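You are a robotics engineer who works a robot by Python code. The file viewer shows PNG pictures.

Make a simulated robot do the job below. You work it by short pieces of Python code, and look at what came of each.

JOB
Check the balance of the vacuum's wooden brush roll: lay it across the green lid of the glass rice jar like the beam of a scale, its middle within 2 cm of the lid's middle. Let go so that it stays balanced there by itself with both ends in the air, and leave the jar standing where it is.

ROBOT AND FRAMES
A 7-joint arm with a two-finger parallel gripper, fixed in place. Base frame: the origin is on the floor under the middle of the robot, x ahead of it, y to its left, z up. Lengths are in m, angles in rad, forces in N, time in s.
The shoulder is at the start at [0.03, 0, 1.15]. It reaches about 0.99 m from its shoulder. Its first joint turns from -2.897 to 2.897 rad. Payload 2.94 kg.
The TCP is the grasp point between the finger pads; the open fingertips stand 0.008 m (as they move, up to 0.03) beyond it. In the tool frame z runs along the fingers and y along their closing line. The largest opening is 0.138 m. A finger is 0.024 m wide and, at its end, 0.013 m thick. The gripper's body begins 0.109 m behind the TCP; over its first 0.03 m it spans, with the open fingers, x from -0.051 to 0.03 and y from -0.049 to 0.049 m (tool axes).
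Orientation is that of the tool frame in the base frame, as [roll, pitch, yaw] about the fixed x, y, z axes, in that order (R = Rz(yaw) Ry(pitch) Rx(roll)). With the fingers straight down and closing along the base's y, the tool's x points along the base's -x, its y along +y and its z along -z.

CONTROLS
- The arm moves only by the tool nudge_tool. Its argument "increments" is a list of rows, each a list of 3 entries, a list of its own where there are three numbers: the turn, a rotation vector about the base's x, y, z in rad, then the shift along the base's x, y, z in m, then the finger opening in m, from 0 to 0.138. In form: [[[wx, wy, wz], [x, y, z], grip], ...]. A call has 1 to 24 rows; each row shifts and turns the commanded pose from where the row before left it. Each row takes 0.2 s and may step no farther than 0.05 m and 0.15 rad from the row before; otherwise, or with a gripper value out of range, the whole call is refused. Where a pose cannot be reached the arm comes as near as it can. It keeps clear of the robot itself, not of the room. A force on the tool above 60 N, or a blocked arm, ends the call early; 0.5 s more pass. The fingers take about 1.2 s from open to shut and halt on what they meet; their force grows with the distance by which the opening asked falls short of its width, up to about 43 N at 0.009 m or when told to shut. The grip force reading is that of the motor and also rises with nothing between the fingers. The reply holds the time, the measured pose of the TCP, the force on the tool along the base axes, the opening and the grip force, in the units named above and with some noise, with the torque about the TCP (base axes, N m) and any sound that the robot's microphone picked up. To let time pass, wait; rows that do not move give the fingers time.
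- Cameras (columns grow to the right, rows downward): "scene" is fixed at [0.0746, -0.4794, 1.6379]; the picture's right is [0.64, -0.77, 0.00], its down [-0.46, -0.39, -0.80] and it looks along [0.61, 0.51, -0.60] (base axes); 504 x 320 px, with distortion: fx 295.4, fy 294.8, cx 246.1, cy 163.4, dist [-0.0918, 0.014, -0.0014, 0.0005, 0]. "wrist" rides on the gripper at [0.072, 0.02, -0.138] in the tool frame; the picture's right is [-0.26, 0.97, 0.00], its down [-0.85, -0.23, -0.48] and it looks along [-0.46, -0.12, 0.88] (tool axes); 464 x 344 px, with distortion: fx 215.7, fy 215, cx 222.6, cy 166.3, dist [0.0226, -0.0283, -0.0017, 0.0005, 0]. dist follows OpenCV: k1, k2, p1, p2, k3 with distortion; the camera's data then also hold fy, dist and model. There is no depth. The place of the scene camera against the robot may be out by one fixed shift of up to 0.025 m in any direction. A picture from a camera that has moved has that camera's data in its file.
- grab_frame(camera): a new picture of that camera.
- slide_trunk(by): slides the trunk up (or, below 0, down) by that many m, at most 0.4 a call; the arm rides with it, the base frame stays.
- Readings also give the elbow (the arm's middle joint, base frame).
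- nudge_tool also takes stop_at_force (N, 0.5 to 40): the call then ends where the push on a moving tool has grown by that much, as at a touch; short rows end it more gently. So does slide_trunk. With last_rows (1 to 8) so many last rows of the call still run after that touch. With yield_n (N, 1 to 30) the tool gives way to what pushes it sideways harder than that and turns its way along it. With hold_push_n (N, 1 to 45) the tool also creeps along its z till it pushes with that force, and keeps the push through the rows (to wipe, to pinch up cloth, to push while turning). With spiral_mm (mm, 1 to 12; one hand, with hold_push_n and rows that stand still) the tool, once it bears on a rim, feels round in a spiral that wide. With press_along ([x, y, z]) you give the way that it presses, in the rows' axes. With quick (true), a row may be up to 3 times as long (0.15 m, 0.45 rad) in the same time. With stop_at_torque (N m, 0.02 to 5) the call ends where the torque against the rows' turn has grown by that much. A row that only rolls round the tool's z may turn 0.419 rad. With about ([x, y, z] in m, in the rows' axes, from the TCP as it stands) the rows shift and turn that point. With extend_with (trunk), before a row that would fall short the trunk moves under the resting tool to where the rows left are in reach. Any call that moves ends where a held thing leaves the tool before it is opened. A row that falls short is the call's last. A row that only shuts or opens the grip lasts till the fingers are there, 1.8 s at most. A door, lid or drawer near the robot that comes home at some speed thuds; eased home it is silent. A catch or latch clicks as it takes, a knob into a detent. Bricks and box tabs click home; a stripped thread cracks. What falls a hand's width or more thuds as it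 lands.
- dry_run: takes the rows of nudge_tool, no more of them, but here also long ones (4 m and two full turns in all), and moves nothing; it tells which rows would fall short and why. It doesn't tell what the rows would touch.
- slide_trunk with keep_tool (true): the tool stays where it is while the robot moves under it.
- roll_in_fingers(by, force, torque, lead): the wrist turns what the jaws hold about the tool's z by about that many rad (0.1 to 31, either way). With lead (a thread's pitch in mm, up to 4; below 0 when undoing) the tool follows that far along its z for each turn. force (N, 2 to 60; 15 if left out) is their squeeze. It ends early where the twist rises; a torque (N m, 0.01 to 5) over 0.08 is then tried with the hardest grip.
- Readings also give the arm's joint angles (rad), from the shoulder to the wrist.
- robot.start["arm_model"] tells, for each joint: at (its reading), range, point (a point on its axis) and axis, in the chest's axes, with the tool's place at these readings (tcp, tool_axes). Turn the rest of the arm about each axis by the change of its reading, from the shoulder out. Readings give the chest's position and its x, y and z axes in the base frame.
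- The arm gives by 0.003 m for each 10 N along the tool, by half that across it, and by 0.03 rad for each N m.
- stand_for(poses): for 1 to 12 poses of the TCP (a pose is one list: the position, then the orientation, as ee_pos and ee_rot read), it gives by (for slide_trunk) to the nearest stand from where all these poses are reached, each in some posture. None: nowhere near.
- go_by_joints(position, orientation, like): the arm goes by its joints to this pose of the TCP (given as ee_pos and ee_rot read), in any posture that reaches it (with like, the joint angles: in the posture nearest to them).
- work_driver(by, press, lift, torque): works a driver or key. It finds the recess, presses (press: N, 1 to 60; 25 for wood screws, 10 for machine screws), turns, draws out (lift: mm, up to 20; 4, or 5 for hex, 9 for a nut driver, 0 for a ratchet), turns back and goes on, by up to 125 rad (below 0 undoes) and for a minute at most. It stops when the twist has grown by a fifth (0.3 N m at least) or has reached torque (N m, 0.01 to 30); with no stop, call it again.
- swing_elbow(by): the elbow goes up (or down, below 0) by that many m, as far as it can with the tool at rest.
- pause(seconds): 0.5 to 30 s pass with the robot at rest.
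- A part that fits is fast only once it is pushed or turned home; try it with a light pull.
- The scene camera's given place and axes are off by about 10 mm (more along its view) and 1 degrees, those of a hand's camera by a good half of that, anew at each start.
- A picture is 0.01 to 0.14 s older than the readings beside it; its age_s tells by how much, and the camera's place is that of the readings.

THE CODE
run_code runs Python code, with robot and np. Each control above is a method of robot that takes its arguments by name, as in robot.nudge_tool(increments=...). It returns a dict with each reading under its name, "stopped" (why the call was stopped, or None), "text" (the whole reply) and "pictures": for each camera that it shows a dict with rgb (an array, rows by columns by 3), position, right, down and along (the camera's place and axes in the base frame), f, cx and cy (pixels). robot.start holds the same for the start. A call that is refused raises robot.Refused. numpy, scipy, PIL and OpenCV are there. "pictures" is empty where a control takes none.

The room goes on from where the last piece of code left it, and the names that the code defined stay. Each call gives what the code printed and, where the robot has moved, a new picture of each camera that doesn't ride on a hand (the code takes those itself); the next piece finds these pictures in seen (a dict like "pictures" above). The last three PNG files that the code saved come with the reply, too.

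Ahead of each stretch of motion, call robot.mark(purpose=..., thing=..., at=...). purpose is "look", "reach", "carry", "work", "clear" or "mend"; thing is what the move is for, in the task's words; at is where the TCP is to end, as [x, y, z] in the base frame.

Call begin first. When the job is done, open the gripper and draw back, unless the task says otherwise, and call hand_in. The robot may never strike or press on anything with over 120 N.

Request:
begin()

```text
The code runs in /workdir/runs/start0.
clock: 0.0
ee_pos: [0.4512, 0.095, 1.22]
ee_rot: [-3.141, 0.001, 3.141]
contact_force: [-0.5, 0.2, -0.2]
moment: [-0.01, 0.01, -0.03]
width: 0.1383
grip_force: 0.1
joint angles: [-0.36, 0.134, -0.157, 1.564, 0.021, 1.445, 0.201]
elbow: [0.1091, 0.0273, 1.5015]
trunk travel left (down, up): [-0.37, 0.084]
chest position: [-0.0, -0.0002, 1.1496]
chest axes: [[1.0, 0.0004, 0.0], [-0.0004, 1.0, 0.0], [0.0, 0.0, 1.0]]
at 0 s; pictures: scene
```

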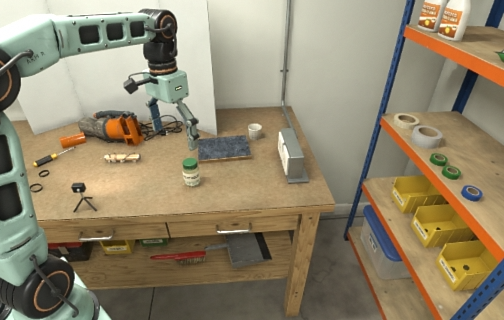

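```python
from PIL import Image
import cv2
print(robot.start.keys())
print(robot.start['arm_model'])
s=robot.grab_frame(camera='scene'); w=robot.grab_frame(camera='wrist')
S=s['pictures']['scene']; W0=w['pictures']['wrist']
for P in (S,W0): print({k:v for k,v in P.items() if k!='rgb'})
def save(P,name,box=None,k=3):
    im=Image.fromarray(np.asarray(P['rgb']).astype('uint8'))
    if box: im=im.crop(box)
    im=im.resize((im.width*k,im.height*k),Image.BICUBIC); im.save(name)
save(S,'s.png'); save(W0,'w.png'); save(S,'sz.png',(85,125,225,205),9)
```

```text
dict_keys(['stopped', 'text', 'clock', 'ee_pos', 'ee_rot', 'contact_force', 'moment', 'width', 'grip_force', 'joint angles', 'elbow', 'trunk travel left (down, up)', 'chest position', 'chest axes', 'pictures', 'arm_model'])
{'at': [-0.35989, 0.13422, -0.15795, 1.56347, 0.02129, 1.44548, 0.20036], 'range': [[-2.86234, 2.86234], [-1.46608, 2.05949], [-2.56563, 2.56563], [0.03491, 2.56563], [-2.86234, 2.86234], [-2.00713, 2.00713], [-3.00197, 3.00197]], 'point': [[0.03, 0.0, -0.14], [0.03, 0.0, 0.0], [0.0435, 0.0051, 0.107], [0.1083, 0.0237, 0.3522], [0.2213, 0.0475, 0.3722], [0.4527, 0.0945, 0.3424], [0.4527, 0.0945, 0.2724]], 'axis': [[0.0, 0.0, -1.0], [-0.3522, 0.9359, 0.0], [0.1253, 0.0471, 0.991], [-0.202, 0.9792, -0.021], [0.9722, 0.1979, -0.1249], [-0.1994, 0.9799, 0.0], [0.0, 0.0, -1.0]], 'slides': [False, False, False, False, False, False, False], 'tcp': [0.4527, 0.0946, 0.0704], 'tool_axes': [[-1.0, -0.0004, 0.0], [-0.0004, 1.0, 0.0], [0.0, 0.0, -1.0]]}
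{'position': array([ 0.0746, -0.4794,  1.6379]), 'right': array([ 0.6431, -0.7657,  0.    ]), 'down': array([-0.46  , -0.3864, -0.7994]), 'along': array([ 0.6122,  0.5142, -0.6008]), 'f': 295.4, 'cx': 246.1, 'cy': 163.4, 'fy': 294.8, 'dist': array([-0.0918,  0.014 , -0.0014,  0.0005,  0.    ]), 'model': 'radial', 'age_s': 0.056}
{'position': array([0.3793, 0.1141, 1.3607]), 'right': array([0.2603, 0.9656, 0.0011]), 'down': array([ 0.8492, -0.2293,  0.4758]), 'along': array([ 0.4596, -0.123 , -0.8796]), 'f': 215.7, 'cx': 222.6, 'cy': 166.3, 'fy': 215.0, 'dist': array([ 0.0226, -0.0283, -0.0017,  0.0005,  0.    ]), 'model': 'radial', 'age_s': 0.038}
at 0 s; pictures: s.png, w.png, sz.png
```

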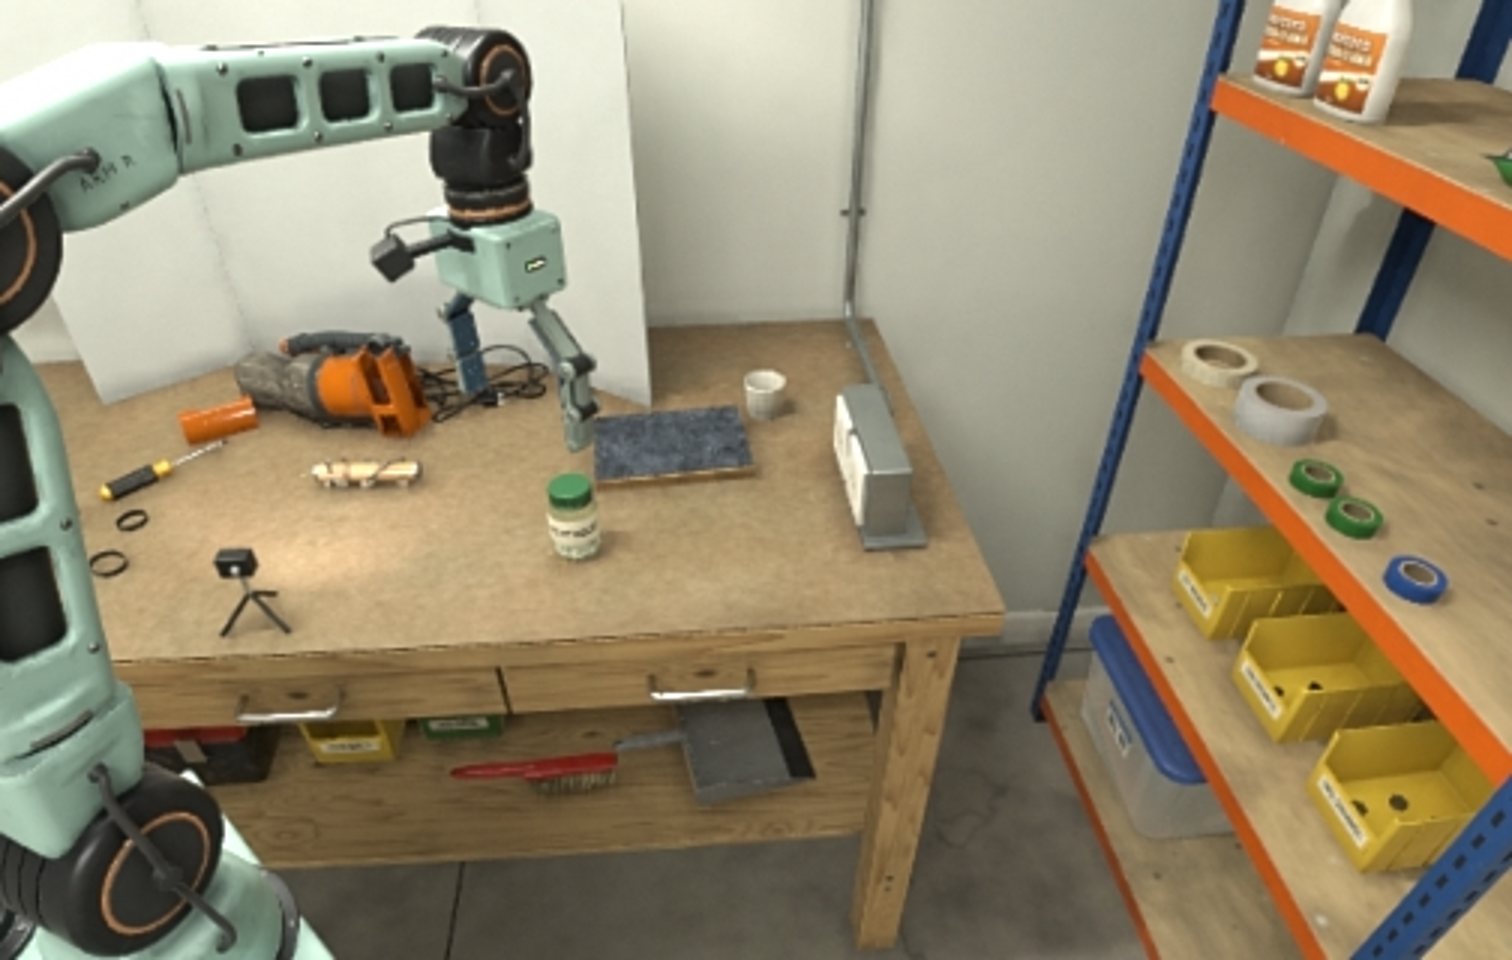

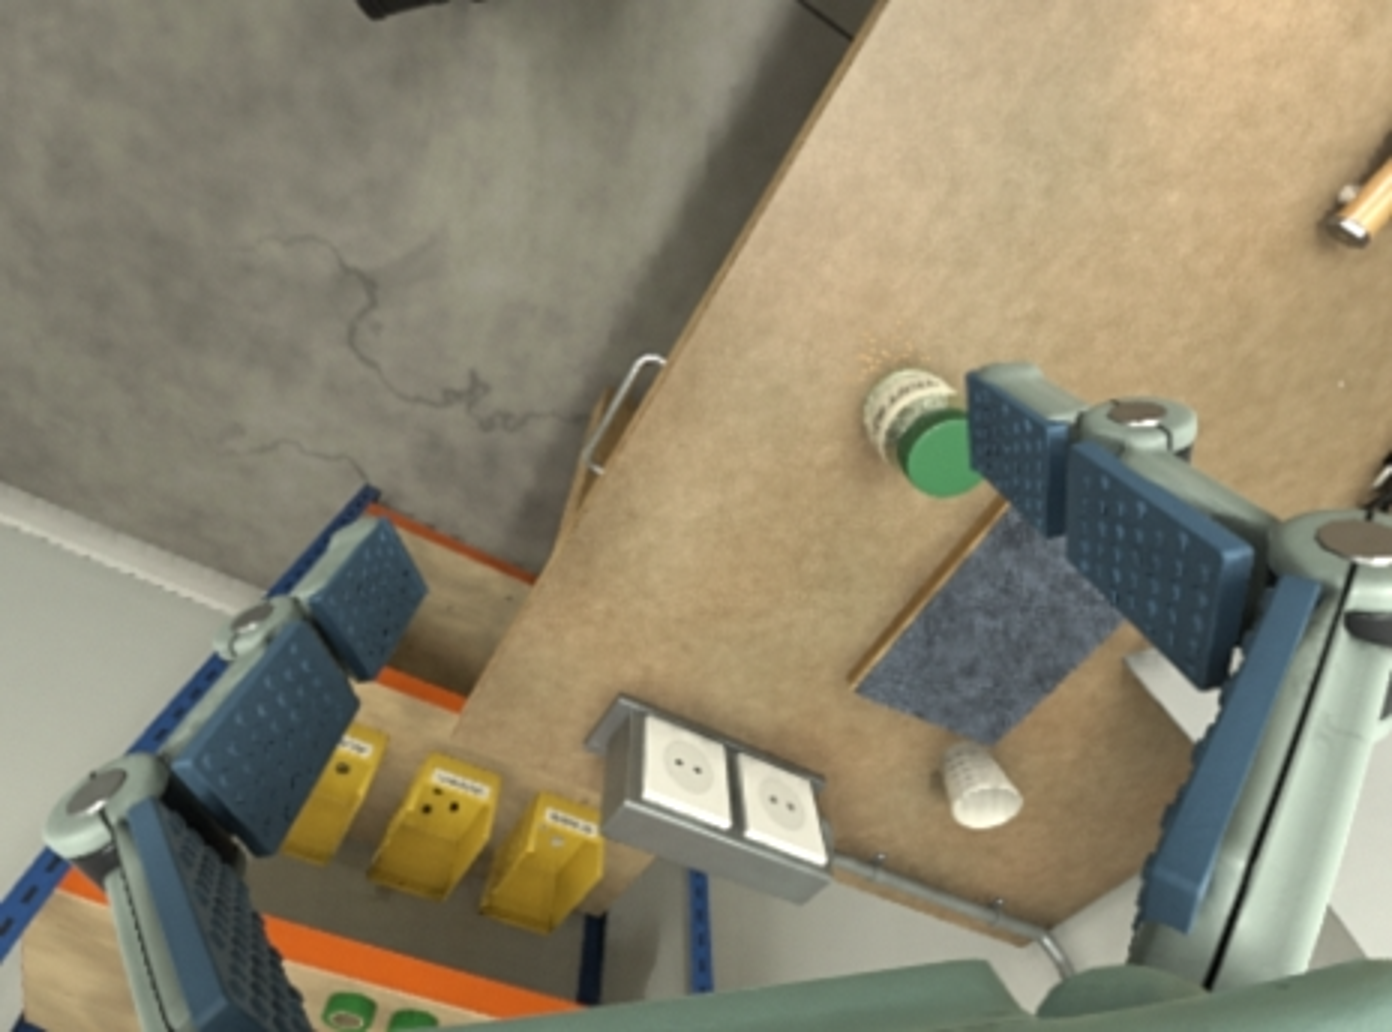

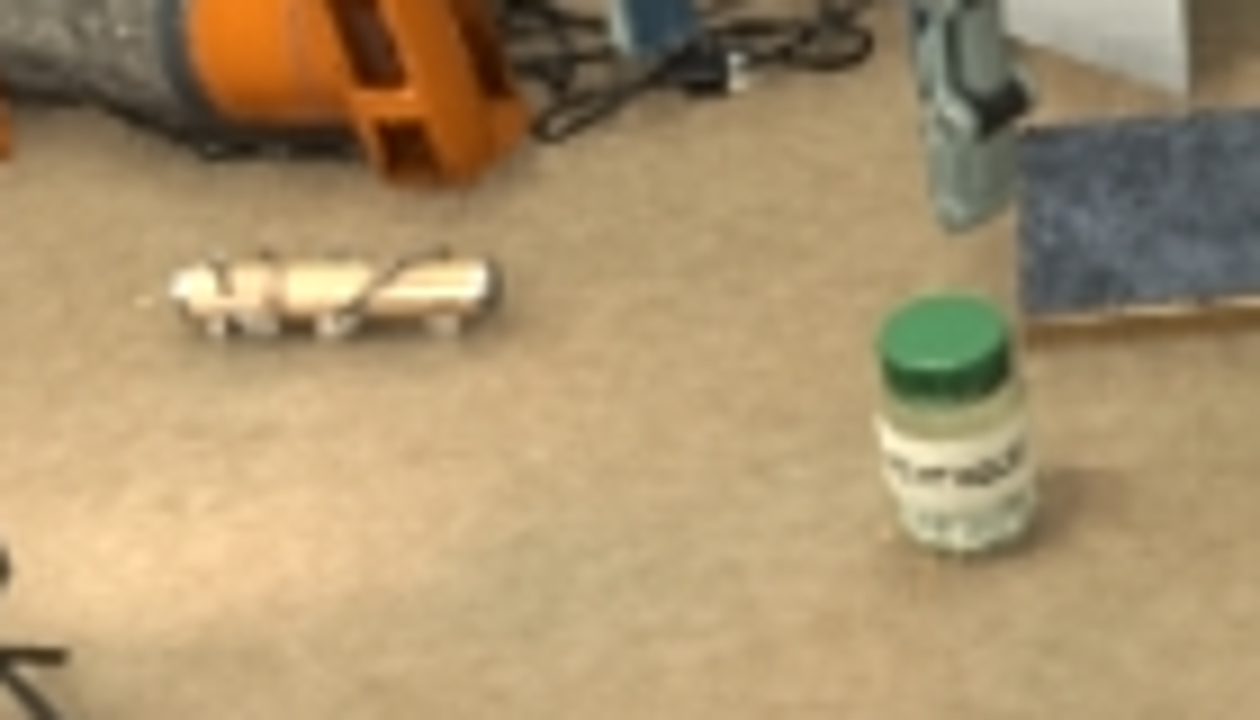

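```python
def ray(P,u,v):
    K=np.array([[P['f'],0,P['cx']],[0,P['fy'],P['cy']],[0,0,1.]])
    x,y=cv2.undistortPointsIter(np.array([[[u,v]]],float),K,np.array(P['dist']),None,None,(3,100,1e-9))[0,0]
    d=x*np.array(P['right'])+y*np.array(P['down'])+np.array(P['along'])
    return np.array(P['position']),d/np.linalg.norm(d)
def proj(P,X):
    X=np.atleast_2d(X)-P['position']
    c=np.stack([X@P['right'],X@P['down'],X@P['along']],1)
    K=np.array([[P['f'],0,P['cx']],[0,P['fy'],P['cy']],[0,0,1.]])
    return cv2.projectPoints(c,np.zeros(3),np.zeros(3),K,np.array(P['dist']))[0][:,0]
def onz(P,u,v,z):
    o,d=ray(P,u,v); return o+d*(z-o[2])/d[2]
def tri(*obs):
    A=np.zeros((3,3));b=np.zeros(3);R=[ray(*o) for o in obs]
    for o,d in R:
        M=np.eye(3)-np.outer(d,d);A+=M;b+=M@o
    X=np.linalg.solve(A,b)
    return X.round(4),[round(float(np.linalg.norm(np.cross(X-o,d))),4) for o,d in R]
def avg(cam,n=8):
    Ps=[robot.grab_frame(camera=cam)['pictures'][cam] for i in range(n)]
    P=dict(Ps[-1]);P['rgb']=np.mean([np.asarray(p['rgb'],float) for p in Ps],0)
    for k in('position','right','down','along'):P[k]=np.mean([p[k] for p in Ps],0)
    return P
f=lambda u,v,k=3,o=(0,0):((u+.5)/k-.5+o[0],(v+.5)/k-.5+o[1])
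print('lid',tri((S,*f(944,333,9,(85,125))),(W0,*f(947,458))))
print('roll end',tri((S,*f(490,288,9,(85,125))),(W0,*f(1348,233))))
print('mat corner',tri((S,*f(753,465)),(W0,*f(857,692))))
print('mat corner2',tri((S,*f(738,406)),(W0,*f(990,745))))
print('cup',tri((S,*f(765,380)),(W0,*f(987,805))))
print('bench corner',tri((S,*f(1003,610)),(W0,*f(452,738))))
print('socket base',tri((S,*f(866,548)),(W0,*f(620,695))))
print('far corner',tri((S,*f(873,319)),(W0,*f(1022,947))))
S=avg('scene');W0=avg('wrist')
save(S,'sz.png',(95,140,155,175),20); save(W0,'wz.png',(404,40,464,100),14); save(W0,'wj.png',(275,110,345,180),14)
```

```text
lid (array([0.5951, 0.2355, 0.9953]), [0.0077, 0.0077])
roll end (array([0.5393, 0.5085, 0.929 ]), [0.0097, 0.0097])
mat corner (array([0.8733, 0.1693, 0.9055]), [0.0055, 0.0055])
mat corner2 (array([0.9862, 0.2916, 0.9022]), [0.0058, 0.0058])
cup (array([1.0314, 0.2735, 0.9359]), [0.0059, 0.0059])
bench corner (array([ 0.8401, -0.2389,  0.8973]), [0.007, 0.007])
socket base (array([ 0.8246, -0.0537,  0.9019]), [0.0079, 0.0079])
far corner (array([1.4475, 0.3339, 0.8722]), [0.0023, 0.0023])
at 0 s; pictures: sz.png, wz.png, wj.png
```

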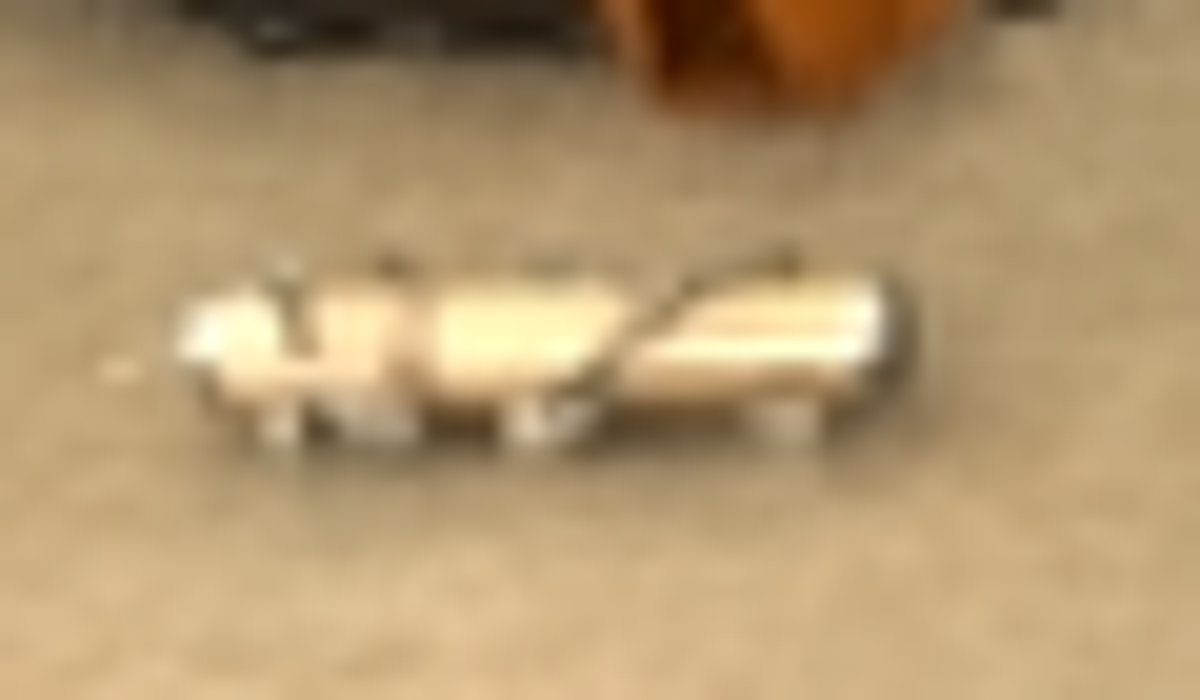

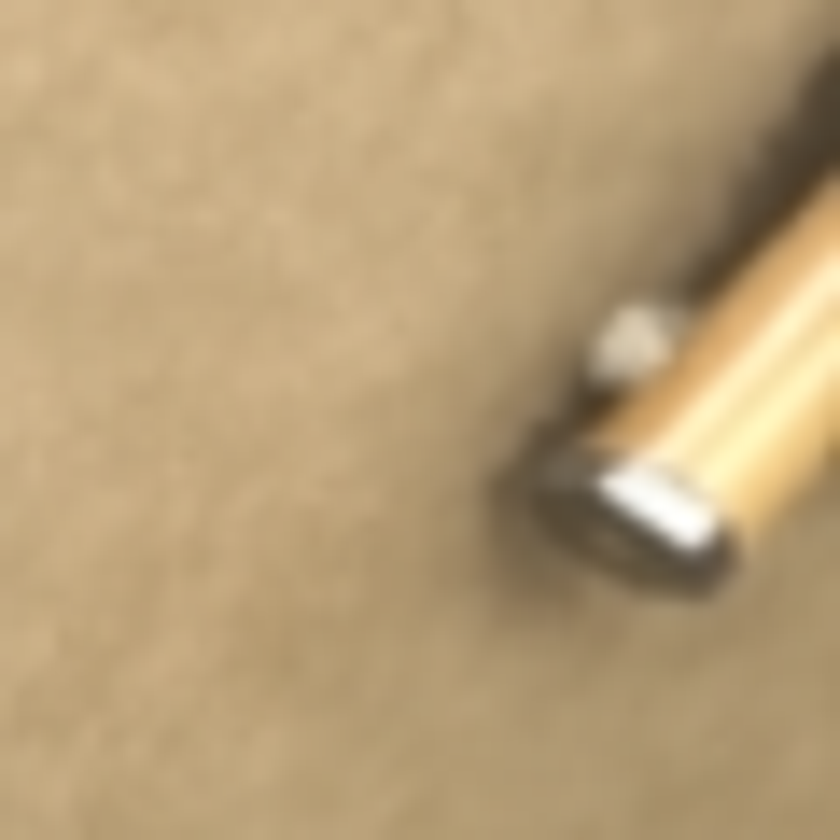

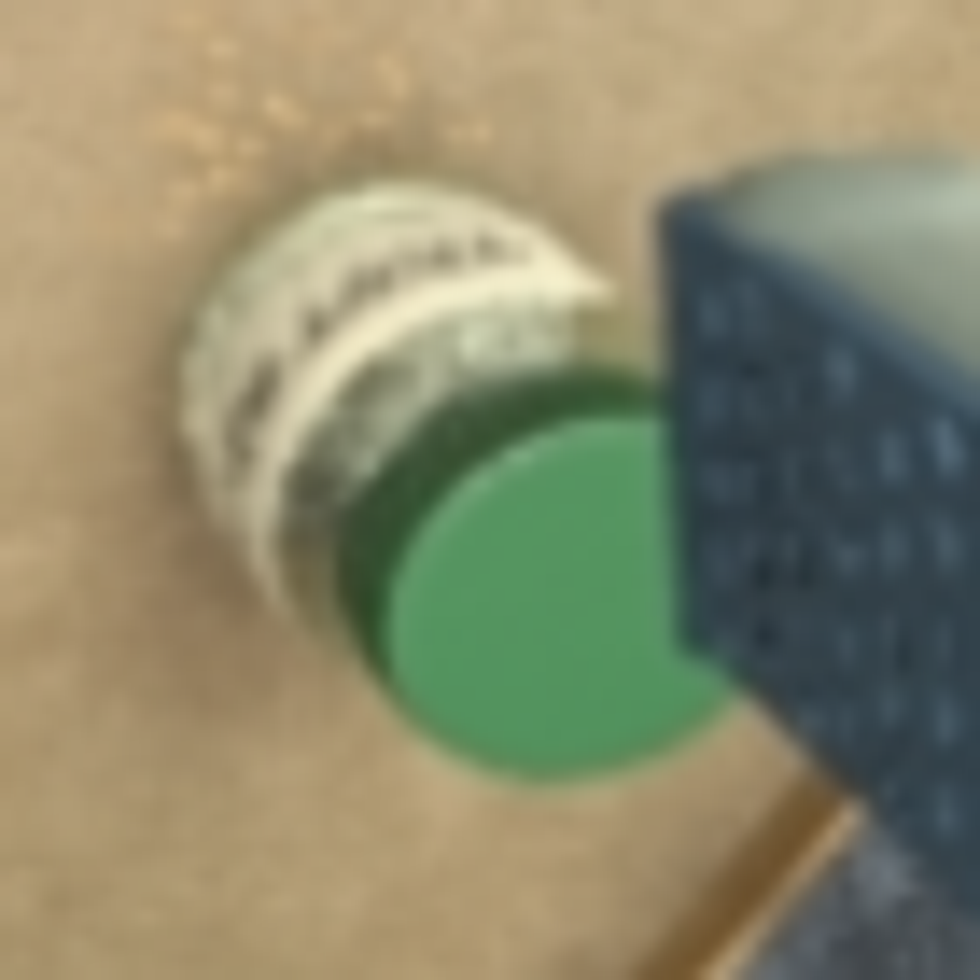

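```python
from scipy.spatial.transform import Rotation as Rot
for z in (0.905,0.915,0.93):
    a=onz(S,*f(190,340,20,(95,140)),z);b=onz(S,*f(895,335,20,(95,140)),z)
    print(z,a.round(3),b.round(3),((a+b)/2).round(3),np.linalg.norm(a-b),np.degrees(np.arctan2(*(a-b)[[1,0]])))
    e=onz(W0,*f(630,540,14,(404,40)),z);e2=onz(W0,*f(840,310,14,(404,40)),z);print('   w',e.round(3),np.degrees(np.arctan2(*(e2-e)[[1,0]])))
print('bench edge',onz(S,*f(120,665),.9),onz(S,*f(1003,610),.9))
print('tripod',onz(S,*f(255,625),.9),'vac',onz(S,*f(400,435),.9))
print(proj(S,np.array([[.4512,.095-.075,1.212],[.4512,.095+.075,1.212]]))*3+1)
for yaw in (-55,125):
    r=robot.dry_run(increments=[[[0,0,np.radians(yaw)],[0.04,0.47,-0.17],0.08],[[0,0,0],[0,0,-0.14],0.08]]);print(r['text'])
```

```text
0.905 [0.461 0.654 0.905] [0.564 0.534 0.905] [0.512 0.594 0.905] 0.15764741050967226 130.64566040096247
   w [0.542 0.538 0.905] 133.09034946251927
0.915 [0.456 0.638 0.915] [0.557 0.52  0.915] [0.506 0.579 0.915] 0.1554964020431741 130.6456604009624
   w [0.539 0.528 0.915] 133.0903494625193
0.93 [0.448 0.615 0.93 ] [0.547 0.5   0.93 ] [0.497 0.557 0.93 ] 0.1522698893434261 130.64566040096247
   w [0.533 0.514 0.93 ] 133.09034946251938
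bench edge [0.11620835 0.4804292  0.9       ] [ 0.84743246 -0.23844834  0.9       ]
tripod [0.25494337 0.42071855 0.9       ] vac [0.60098207 0.64391691 0.9       ]
[[572.72393921 460.63124306]
 [466.49316663 401.70821873]]
would fall short: row 1, 2 (row 1: the arm is stretched; short by 0.052 m and 0.105 rad; no clear posture reaches the last pose from here; it does with the tool turned by [0.157, -0.209, 0.0] rad about the base axes; with extend_with the robot looks for a place from which the rows are in reach)
would fall short: row 1, 2 (row 1: the arm is stretched; short by 0.053 m and 0.227 rad; no clear posture reaches the last pose from here; it does with the tool turned by [0.157, -0.209, 0.0] rad about the base axes; with extend_with the robot looks for a place from which the rows are in reach)
at 0 s; pictures: scene
```

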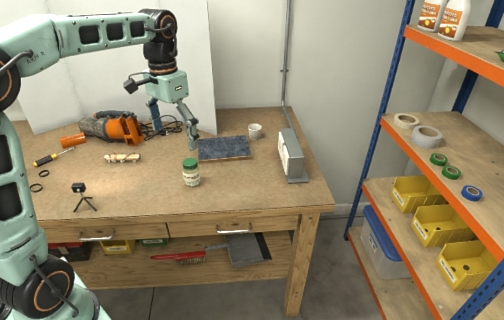

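```python
R0=Rot.from_matrix(np.diag([-1.,1,-1]))
def ori(axis_deg,tilt_deg):
    a=np.radians(axis_deg);ax=np.array([np.cos(a),np.sin(a),0])
    return Rot.from_rotvec(-ax*np.radians(tilt_deg))*Rot.from_rotvec([0,0,a-np.pi])*R0
cmd={'p':np.array(robot.start['ee_pos']),'R':Rot.from_euler('xyz',robot.start['ee_rot']),'g':0.138}
def rows_to(p,R=None,g=None,n=None,step=0.035):
    R=cmd['R'] if R is None else R; g=cmd['g'] if g is None else g
    dp=np.array(p)-cmd['p'];w=(R*cmd['R'].inv()).as_rotvec()
    if n is None:n=int(max(3,np.ceil(np.linalg.norm(dp)/step*1.25),np.ceil(np.linalg.norm(w)/0.085)))
    wt=np.sin(np.pi*(np.arange(n)+.5)/n)**.7;wt/=wt.sum();c=np.cumsum(wt)
    return [[(w*k).tolist(),(dp*k).tolist(),float(np.clip(cmd['g']+(g-cmd['g'])*cc,0,.138))] for k,cc in zip(wt,c)]
def run(rows,**kw):
    r=robot.nudge_tool(increments=rows,**kw)
    for w,d,g in rows:
        cmd['p']=cmd['p']+np.array(d);cmd['R']=Rot.from_rotvec(w)*cmd['R'];cmd['g']=g
    if r['stopped']: cmd['p']=np.array(r['ee_pos'])
    print(r['text']);return r
Rg=ori(132,12);print(Rg.as_matrix().round(3))
pre=np.array([0.478,0.552,1.06])
w=(Rg*cmd['R'].inv()).as_rotvec()
d=robot.dry_run(increments=[[w.tolist(),(pre-cmd['p']).tolist(),.06],[[0,0,0],[0.024,0.025,-0.135],.06]]);print(d['text'])
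if 'would fall short' not in d['text']:
    robot.mark(purpose='reach',thing='wooden brush roll',at=pre.tolist())
    mid=cmd['p']+(pre-cmd['p'])*0.62
    r1=run(rows_to(mid,Rot.from_rotvec(w*.62)*cmd['R'],0.10))
    W1=avg('wrist');S1=avg('scene');save(W1,'w.png')
```

```text
[[-0.669  0.727  0.155]
 [ 0.743  0.655  0.139]
 [-0.     0.208 -0.978]]
every row is in reach
clock: 2.7
ee_pos: [0.4688, 0.3769, 1.1218]
ee_rot: [3.014, 0.025, 2.627]
contact_force: [0.3, -0.5, 0.5]
moment: [0.02, -0.01, 0.0]
width: 0.1009
grip_force: 0.0
joint angles: [-0.731, 0.482, -0.045, 1.361, 0.047, 1.171, 1.19]
elbow: [0.1748, 0.1334, 1.452]
joints allow a turn about the tool's z of: [2.269, -4.712]
trunk travel left (down, up): [-0.37, 0.084]
chest position: [-0.0002, -0.0003, 1.1496]
chest axes: [[1.0, 0.0, 0.0002], [0.0, 1.0, 0.0001], [-0.0002, -0.0001, 1.0]]
at 3 s; pictures: scene, w.png
```

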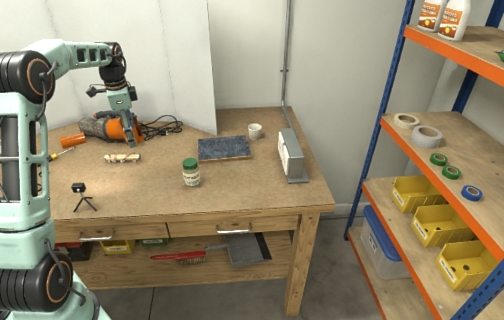

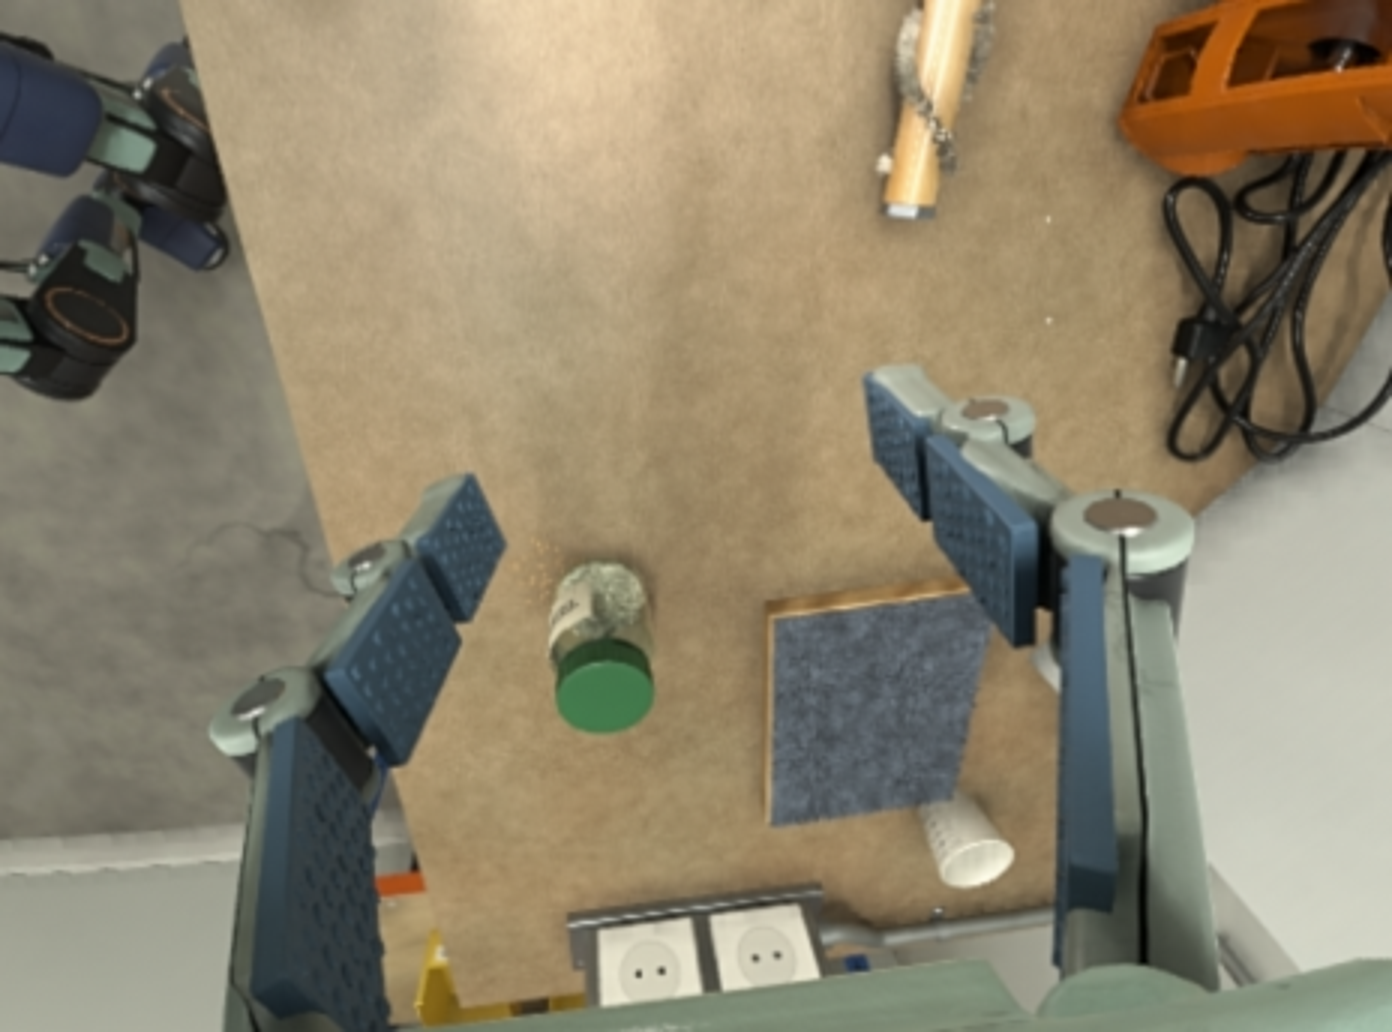

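```python
print('lid',tri((W0,*f(585,595,14,(275,110))),(W1,*f(604,696))))
print('roll end',tri((W0,*f(635,525,14,(404,40))),(W1,*f(909,211))))
print('mat corner',tri((W0,*f(857,692)),(W1,*f(773,826))))
print('cup',tri((W0,*f(987,805)),(W1,*f(977,861))))
print('socket',tri((W0,*f(620,695)),(W1,*f(568,914))))
print('speck',tri((W0,*f(1340,384)),(W1,*f(1048,320))))
robot.mark(purpose='reach',thing='wooden brush roll',at=pre.tolist())
r2=run(rows_to(pre,Rg,0.065))
W2=avg('wrist');S2=avg('scene');save(W2,'w.png')
```

```text
lid (array([0.5832, 0.2363, 1.002 ]), [0.0004, 0.0004])
roll end (array([0.5319, 0.5136, 0.9317]), [0.0012, 0.0012])
mat corner (array([0.8404, 0.1662, 0.9292]), [0.0003, 0.0003])
cup (array([0.9854, 0.2624, 0.9591]), [0.0002, 0.0002])
socket (array([ 0.8102, -0.0503,  0.9041]), [0.0011, 0.0011])
speck (array([0.6492, 0.5462, 0.912 ]), [0.0001, 0.0001])
clock: 4.8
ee_pos: [0.4801, 0.5527, 1.0607]
ee_rot: [2.928, 0.002, 2.305]
contact_force: [-0.3, 0.7, -0.9]
moment: [-0.04, -0.01, 0.03]
width: 0.0642
grip_force: 0.0
joint angles: [-0.944, 0.911, -0.106, 0.806, 0.052, 1.215, 1.712]
elbow: [0.2094, 0.2455, 1.3414]
joints allow a turn about the tool's z of: [1.396, -5.061]
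trunk travel left (down, up): [-0.37, 0.084]
chest position: [0.0001, -0.0001, 1.1496]
chest axes: [[1.0, 0.0, -0.0001], [0.0, 1.0, -0.0001], [0.0001, 0.0001, 1.0]]
at 5 s; pictures: scene, w.png
```

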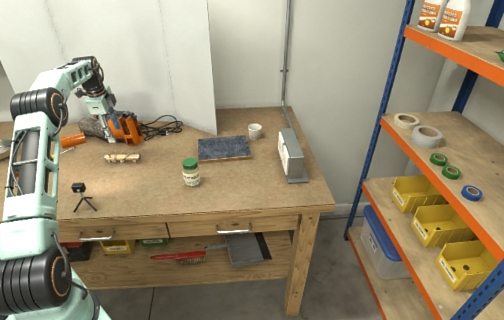

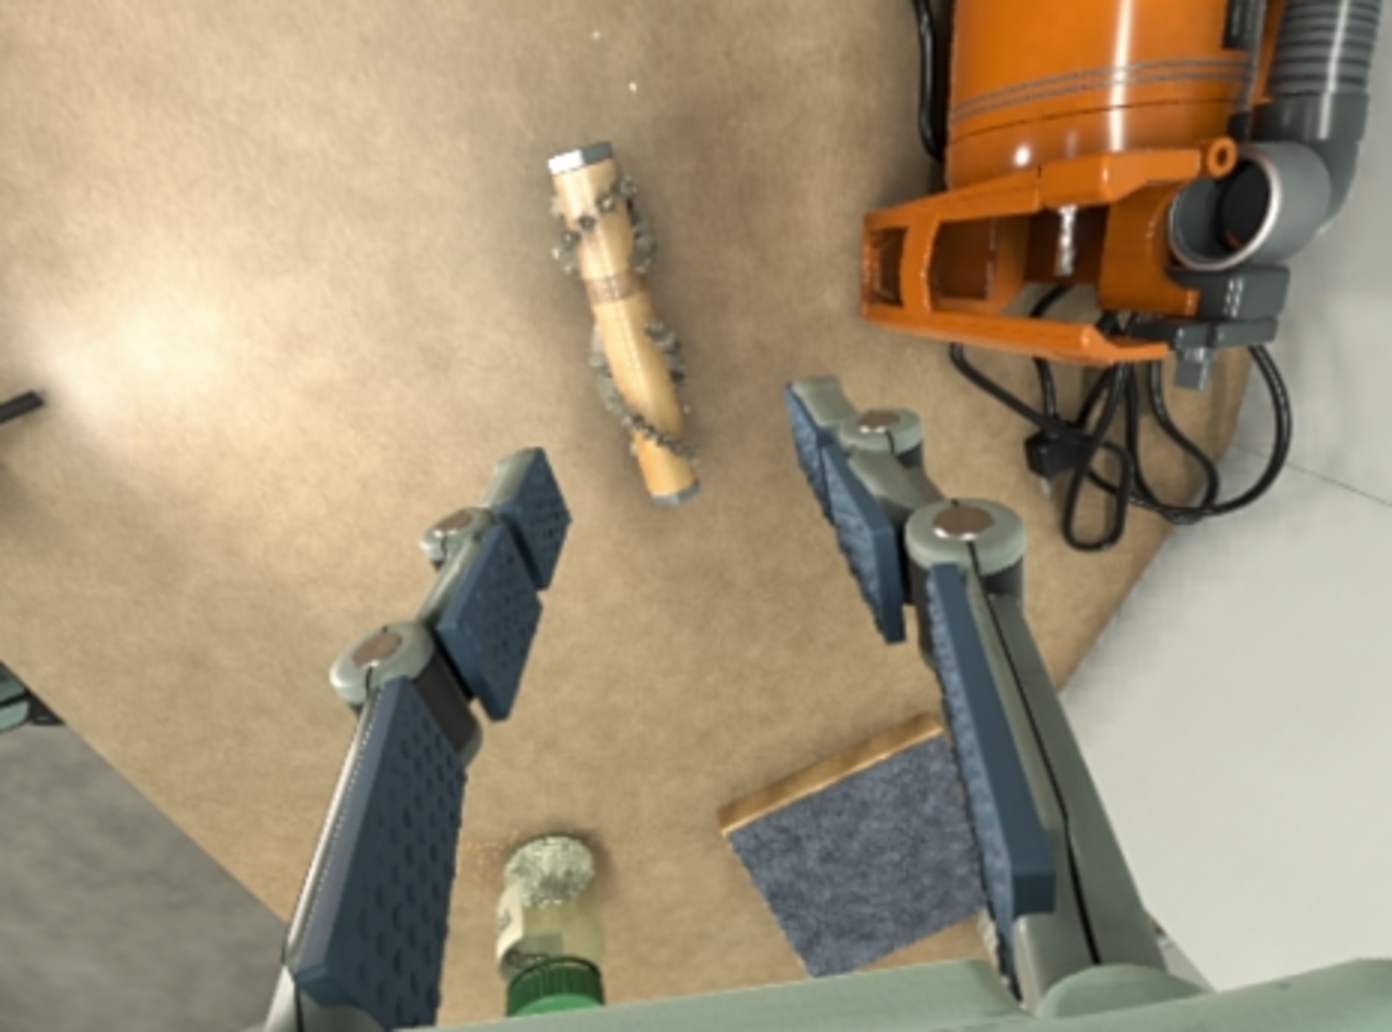

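```python
save(W2,'a.png',(160,35,260,180),8);save(W1,'b.png',(275,0,365,115),9);save(W2,'c.png',(140,110,320,220),7)
```

```text
at 5 s; pictures: a.png, b.png, c.png
```

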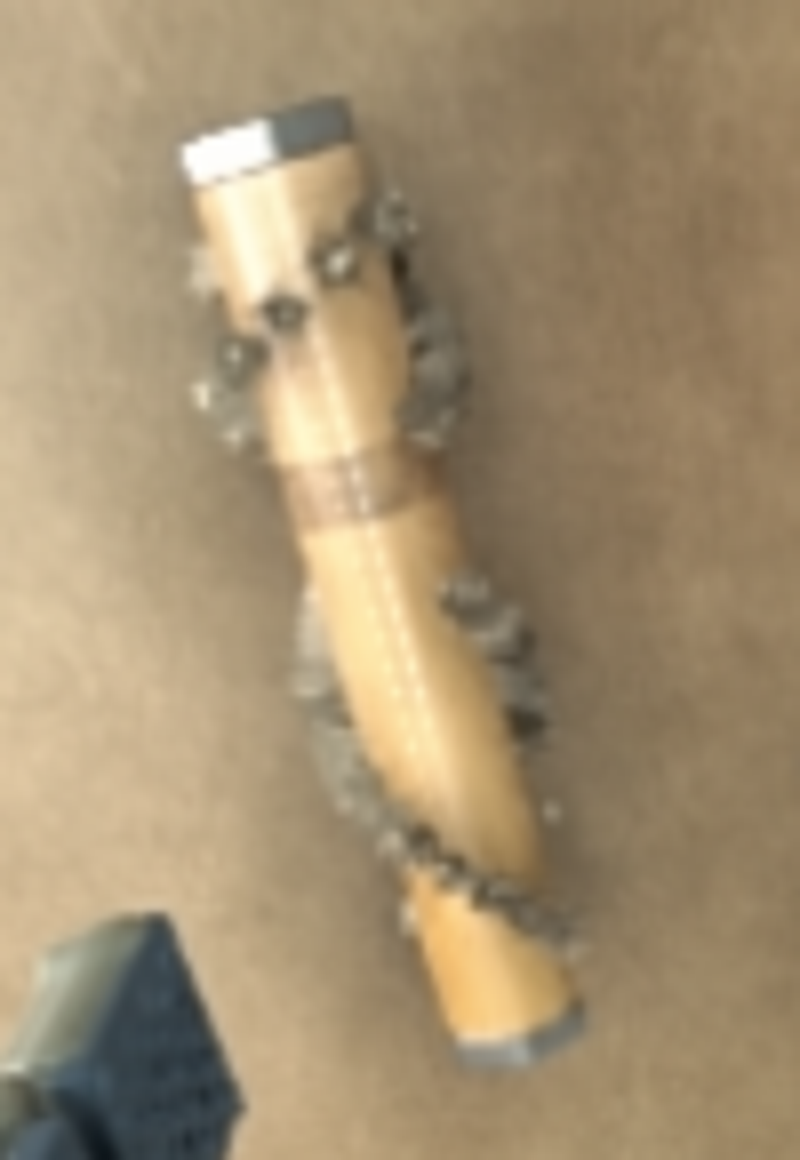

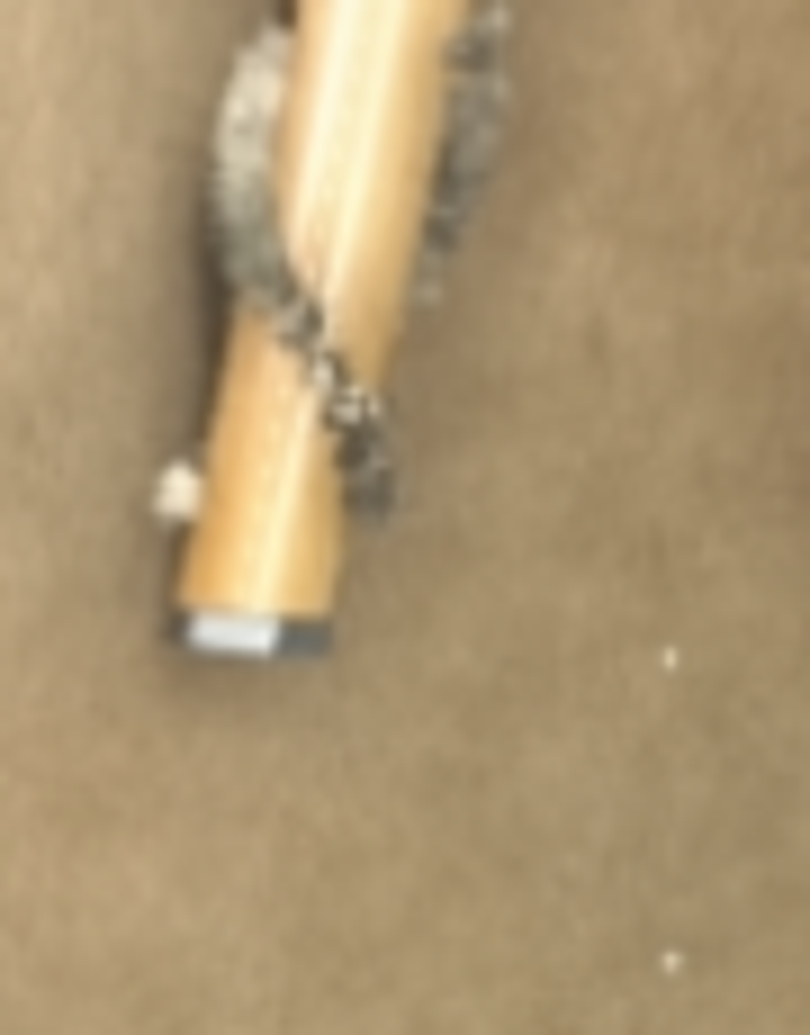

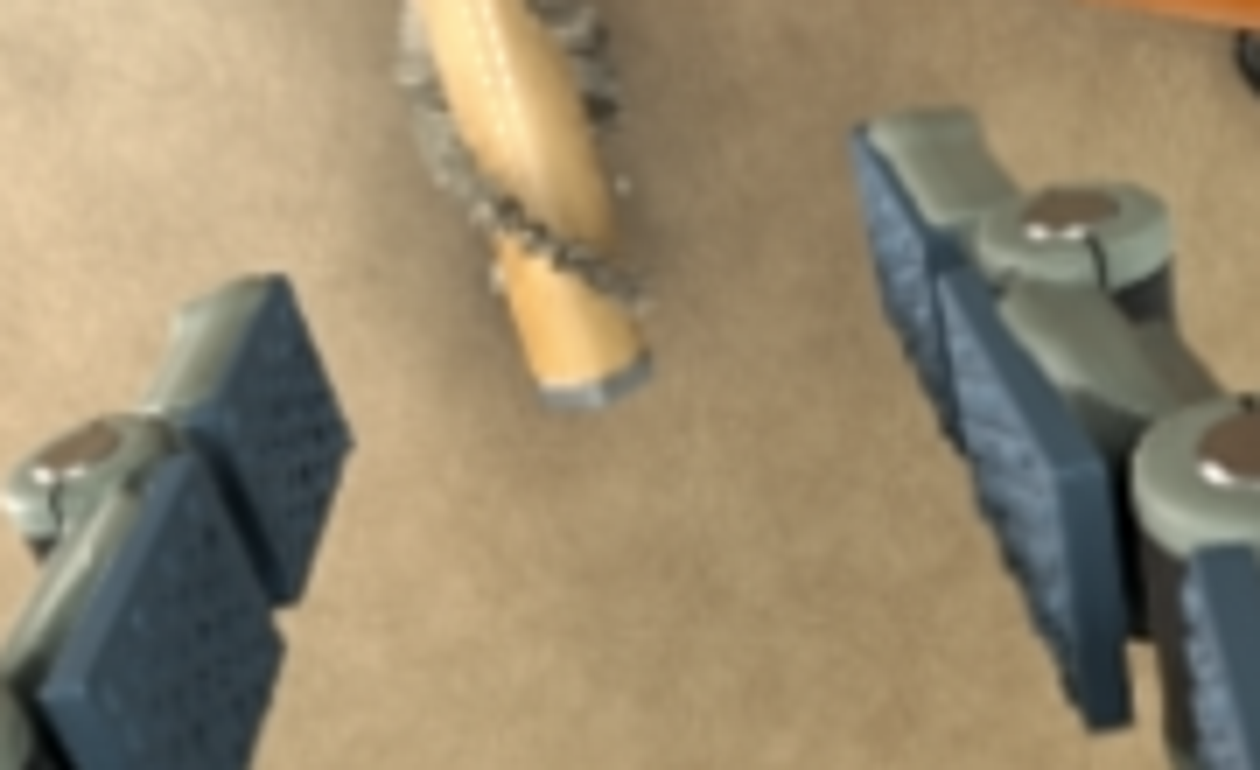

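```python
from scipy.optimize import least_squares
A=lambda u,v:f(u,v,8,(160,35));B=lambda u,v:f(u,v,9,(275,0));C=lambda u,v:f(u,v,7,(140,110))
print('cap vertex',tri((W0,*f(706,535,14,(404,40))),(W1,*B(279,636)),(W2,*A(527,1050))))
print('cap vertex12',tri((W1,*B(279,636)),(W2,*A(527,1050))))
print('mat',tri((W1,*f(773,618)),(W2,*f(727,834))))
print('vac corner',tri((W1,*f(1120,122)),(W2,*f(864,315))))
# nominal camera in tool
Rt=Rot.from_euler('xyz',r2['ee_rot']);g=robot.grab_frame(camera='wrist');print(g['text'])
def camR(P):return Rot.from_matrix(np.stack([P['right'],P['down'],P['along']],1))
for P,r in((W0,robot.start),(W1,r1),(W2,r2)):
    Rt=Rot.from_euler('xyz',r['ee_rot']);print(Rt.inv().apply(P['position']-r['ee_pos']),(Rt.inv()*camR(P)).as_rotvec())
Rt=Rot.from_euler('xyz',robot.start['ee_rot'])
tc=Rt.inv().apply(W0['position']-robot.start['ee_pos']);Rc=Rt.inv()*camR(W0)
PT=dict(W0);PT['position']=tc;PT['right'],PT['down'],PT['along']=Rc.as_matrix().T
fing=[(.1383,[f(385,517),f(428,590),f(968,372),f(970,467)]),(.1009,[f(472,474),f(507,545),f(864,377),f(871,458)]),(.0642,[C(283,274),C(355,440),C(852,130),C(880,320)])]
for wd,pts in fing:
    for (u,v),sg in zip(pts,(-1,-1,1,1)):
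        o,d=ray(PT,u,v);print(wd,(o+d*(sg*wd/2-o[1])/d[1]).round(4))
```

```text
cap vertex (array([0.5322, 0.5143, 0.9416]), [0.0013, 0.0007, 0.0009])
cap vertex12 (array([0.5334, 0.5142, 0.9402]), [0.0002, 0.0002])
mat (array([0.6793, 0.3049, 0.9255]), [0.0008, 0.0008])
vac corner (array([0.585 , 0.6225, 0.9146]), [0.0001, 0.0001])
taken
[ 0.07177057  0.01897395 -0.14078311] [-0.3479883  -0.45145267  1.79156548]
[ 0.0726066   0.01921445 -0.13944754] [-0.34725466 -0.45325983  1.79278074]
[ 0.07169796  0.02105108 -0.13883639] [-0.34715539 -0.45468837  1.79424356]
0.1383 [ 0.0129 -0.0692 -0.0019]
0.1383 [-0.0109 -0.0692 -0.0009]
0.1383 [ 0.0156  0.0692 -0.0078]
0.1383 [-0.0081  0.0692 -0.0062]
0.1009 [ 0.0126 -0.0504  0.0129]
0.1009 [-0.0112 -0.0504  0.0142]
0.1009 [0.0159 0.0505 0.0035]
0.1009 [-0.0071  0.0505  0.0072]
0.0642 [ 0.013  -0.0321  0.0189]
0.0642 [-0.0112 -0.0321  0.0212]
0.0642 [ 0.0207  0.0321 -0.0021]
0.0642 [-0.0044  0.0321  0.0068]
at 5 s; pictures: none, as the robot has not moved
```

```python
tc=np.array([0.072,0.02,-0.1383]);Rc=Rot.from_rotvec([-0.3474,-0.4531,1.7929]);PT['position']=tc;PT['right'],PT['down'],PT['along']=Rc.as_matrix().T
def corr(P,e):
    Q=dict(P);R=camR(P);Q['position']=P['position']+R.apply(e[:3]);Q['right'],Q['down'],Q['along']=(R*Rot.from_rotvec(e[3:6])).as_matrix().T;return Q
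Z=lambda u,v:f(u,v,20,(95,140))
feats={'lid':[(0,f(585,595,14,(275,110))),(1,f(604,696)),(3,f(944,333,9,(85,125)))],
'capv':[(0,f(706,535,14,(404,40))),(1,B(279,636)),(2,A(527,1050))],
'mat':[(0,f(857,692)),(1,f(773,826)),(3,f(753,465))],
'mat2':[(1,f(773,618)),(2,f(727,834)),(3,f(1026,318,9,(85,125)))],
'cup':[(0,f(987,805)),(1,f(977,861)),(3,f(765,380))],
'socket':[(0,f(620,695)),(1,f(568,914)),(3,f(866,548))],
'speck':[(0,f(1340,384)),(1,B(671,961))],
'vac':[(1,f(1120,122)),(2,f(864,315))],
'endA':[(0,f(630,540,14,(404,40))),(1,B(250,650)),(3,Z(895,340))],
'endB':[(2,A(265,122)),(3,Z(195,345))],
'band':[(2,A(365,487)),(3,Z(408,335))],
}
names=list(feats);cams=[W0,W1,W2,S]
X0=np.array([tri(*[(cams[i],*uv) for i,uv in feats[n]])[0] for n in names])
def getc(x):return [corr(corr(W0,x[:6]),x[16:22]),corr(corr(W1,x[:6]),x[22:28]),corr(corr(W2,x[:6]),x[28:34]),corr(S,x[6:12])]
def res(x):
    cs=getc(x);out=[x[:3]/.004,x[3:6]/.007,x[6:9]/.012,x[9:12]/.015,[x[15]/.001]]
    for k in(16,22,28):out+=[x[k:k+3]/.0005,x[k+3:k+6]/.001]
    X=x[34:].reshape(-1,3)
    for n,p in zip(names,X):
        for i,uv in feats[n]:out.append((proj(cs[i],p)[0]-uv)/(1.2 if n in('band','endA','endB','vac') else .6))
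    Q=corr(PT,x[:6])
    for (wd,pts),z in zip(fing,x[12:15]):
        h=wd/2+x[15]
        out.append(((proj(Q,np.array([[.012,-h,z],[-.012,-h,z],[.012,h,z],[-.012,h,z]]))-pts)/.7).ravel())
    return np.concatenate(out)
x0=np.zeros(34);x0[12:15]=[0,.014,.02]
sol=least_squares(res,np.r_[x0,X0.ravel()],x_scale=.001);x=sol.x;sd=np.sqrt(np.diag(np.linalg.inv(sol.jac.T@sol.jac)))
print(sol.cost,x[:16].round(4),sd[:16].round(4));print('cam in tool',corr(PT,x[:6])['position'])
for n,p,s_ in zip(names,x[34:].reshape(-1,3),sd[34:].reshape(-1,3)):print(n,p.round(4),s_.round(4))
cs=getc(x);E=x.copy()
# bench plane by texture correlation
def ortho(P,z,x0,x1,y0,y1,r=.001):
    gx,gy=np.meshgrid(np.arange(x0,x1,r),np.arange(y0,y1,r));uv=proj(P,np.stack([gx.ravel(),gy.ravel(),np.full(gx.size,z)],1)).astype('float32')
    return cv2.remap(np.asarray(P['rgb'],'float32'),uv[:,0].reshape(gx.shape),uv[:,1].reshape(gx.shape),cv2.INTER_CUBIC)
def hp(a):a=a.mean(2);a=cv2.GaussianBlur(a,(0,0),1.2)-cv2.GaussianBlur(a,(0,0),6);return (a-a.mean())/a.std()
for z in np.arange(.9,.925,.002):
    bx=(.40,.49,.43,.52);print(round(z,3),round(float((hp(ortho(cs[1],z,*bx))*hp(ortho(cs[2],z,*bx))).mean()),2),end=' | ')
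```

```text
11.847316341915104 [-0.0007  0.001  -0.     -0.0048 -0.0032 -0.0019 -0.0065  0.0058  0.004
  0.0014 -0.0074  0.0077  0.      0.0148  0.0212  0.0009] [0.0008 0.002  0.0033 0.0048 0.0045 0.0021 0.0083 0.0083 0.0072 0.0073
 0.007  0.007  0.0038 0.0039 0.0039 0.0004]
cam in tool [ 0.07136116  0.01909566 -0.13876878]
lid [0.5843 0.2332 1.0035] [0.0014 0.0014 0.0043]
capv [0.5332 0.5111 0.9404] [0.0013 0.0012 0.0046]
mat [0.8434 0.162  0.9296] [0.003  0.0021 0.0053]
mat2 [0.6796 0.3014 0.9268] [0.0019 0.0019 0.0048]
cup [0.9889 0.259  0.9599] [0.0042 0.0022 0.0056]
socket [ 0.8079 -0.0505  0.9112] [0.0029 0.0027 0.0055]
speck [0.6518 0.544  0.9097] [0.0026 0.0022 0.0059]
vac [0.5856 0.6197 0.9131] [0.003  0.0021 0.0065]
endA [0.5352 0.5091 0.9311] [0.0024 0.0027 0.0064]
endB [0.4387 0.6202 0.9329] [0.0016 0.0018 0.009 ]
band [0.47   0.5832 0.9362] [0.002  0.0017 0.0083]
0.9 0.04 | 0.902 0.06 | 0.904 0.07 | 0.906 0.07 | 0.908 0.07 | 0.91 0.06 | 0.912 0.05 | 0.914 0.03 | 0.916 0.02 | 0.918 0.01 | 0.92 0.01 | 0.922 -0.0 | 0.924 -0.01 |
at 5 s; pictures: none, as the robot has not moved
```

```python
sol=least_squares(lambda x:np.r_[res(x),(x[12]-.0075)/.001],E,x_scale=.001);E=x=sol.x;cs=getc(x)
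print(sol.cost,x[:16].round(4),corr(PT,x[:6])['position'])
for n,p in zip(names,x[34:].reshape(-1,3)):print(n,p.round(4))
sil=[(2,A(196,205),-1),(2,A(274,470),-1),(2,A(303,560),-1),(2,A(450,1030),-1),(2,A(364,165),1),(2,A(449,480),1),(2,A(467,550),1),(2,A(575,990),1),
(1,B(297,10),-1),(1,B(228,350),-1),(1,B(177,595),-1),(1,B(465,5),1),(1,B(398,330),1),(1,B(336,595),1),
(0,f(700,312,14,(404,40)),-1),(0,f(835,175,14,(404,40)),-1),(0,f(760,535,14,(404,40)),1)]
def cyl(q):
    ax=np.array([np.cos(q[0]),np.sin(q[0]),0]);nn=np.array([ax[1],-ax[0],0]);c=np.array([.487,.565,q[2]])+nn*q[1];return c,ax,nn
def rs(q):
    c,ax,nn=cyl(q);o_=[]
    for i,uv,sg in sil:
        o,d=ray(cs[i],*uv);n=np.cross(ax,d);n/=np.linalg.norm(n);n*=np.sign(n@nn);o_.append((o-c)@n-sg*q[3])
    return o_
so=least_squares(rs,[np.radians(131),0,.925,.012]);c,ax,nn=cyl(so.x);print(np.degrees(so.x[0]),so.x,c,np.round(so.fun,4))
def along(P,uv,dz=0):
    p=onz(P,*uv,c[2]+dz);return np.round([(p-c)@ax,(p-c)@nn],4)
print('ends',along(cs[2],A(180,150)),along(cs[2],A(348,98)),along(cs[2],A(268,117),.012),along(cs[2],A(460,1066)),along(cs[2],A(587,1025)),along(cs[2],A(530,1064),.012))
print('tufts',[along(cs[2],A(*uv)) for uv in[(193,400),(470,365),(295,690),(320,770),(305,590),(535,630),(548,720),(470,590)]])
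print('band',along(cs[2],A(355,455),.012),along(cs[2],A(370,517),.012))
for bx in[(.52,.60,.40,.48),(.55,.63,.46,.56),(.42,.5,.45,.5)]:
  zs=np.arange(.89,.925,.001);sc=[float((hp(ortho(cs[1],z,*bx))*hp(ortho(cs[2],z,*bx))).mean()) for z in zs];print(zs[np.argmax(sc)],max(sc))
```

```text
13.68232091541065 [-0.0007 -0.0024  0.0057 -0.0054 -0.0036 -0.001  -0.0069  0.0088  0.0057
 -0.0005 -0.0062  0.0081  0.007   0.0218  0.0282  0.001 ] [ 0.07163884  0.01923114 -0.13214452]
lid [0.5849 0.2334 0.9966]
capv [0.5342 0.512  0.9332]
mat [0.8446 0.1618 0.9225]
mat2 [0.6806 0.3017 0.9198]
cup [0.9905 0.2588 0.9529]
socket [ 0.8088 -0.0512  0.9041]
speck [0.6531 0.5448 0.9024]
vac [0.5868 0.6207 0.9059]
endA [0.5361 0.51   0.9237]
endB [0.4397 0.6214 0.9257]
band [0.471  0.5843 0.929 ]
131.11490185030453 [2.28838674e+00 1.57241020e-03 9.20135462e-01 1.21576658e-02] [0.48818464 0.56603397 0.92013546] [ 0.0002 -0.0003 -0.0001  0.0003  0.0001  0.0005  0.0005 -0.0007 -0.
  0.      0.     -0.0012 -0.      0.0003 -0.0004  0.0004  0.0006]
ends [ 0.0732 -0.0119] [0.0736 0.0126] [ 0.0738 -0.    ] [-0.0767 -0.0121] [-0.0768  0.012 ] [-0.0743 -0.0009]
tufts [array([ 0.0421, -0.0208]), array([0.0357, 0.0203]), array([-0.0031, -0.0196]), array([-0.0168, -0.0197]), array([ 0.0114, -0.0134]), array([-0.0054,  0.0202]), array([-0.0203,  0.0187]), array([0.0038, 0.0116])]
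band [ 0.0299 -0.0012] [ 0.0211 -0.0015]
0.901 0.8857699632644653
0.901 0.20921379327774048
0.899 0.13461166620254517
at 5 s; pictures: none, as the robot has not moved
```

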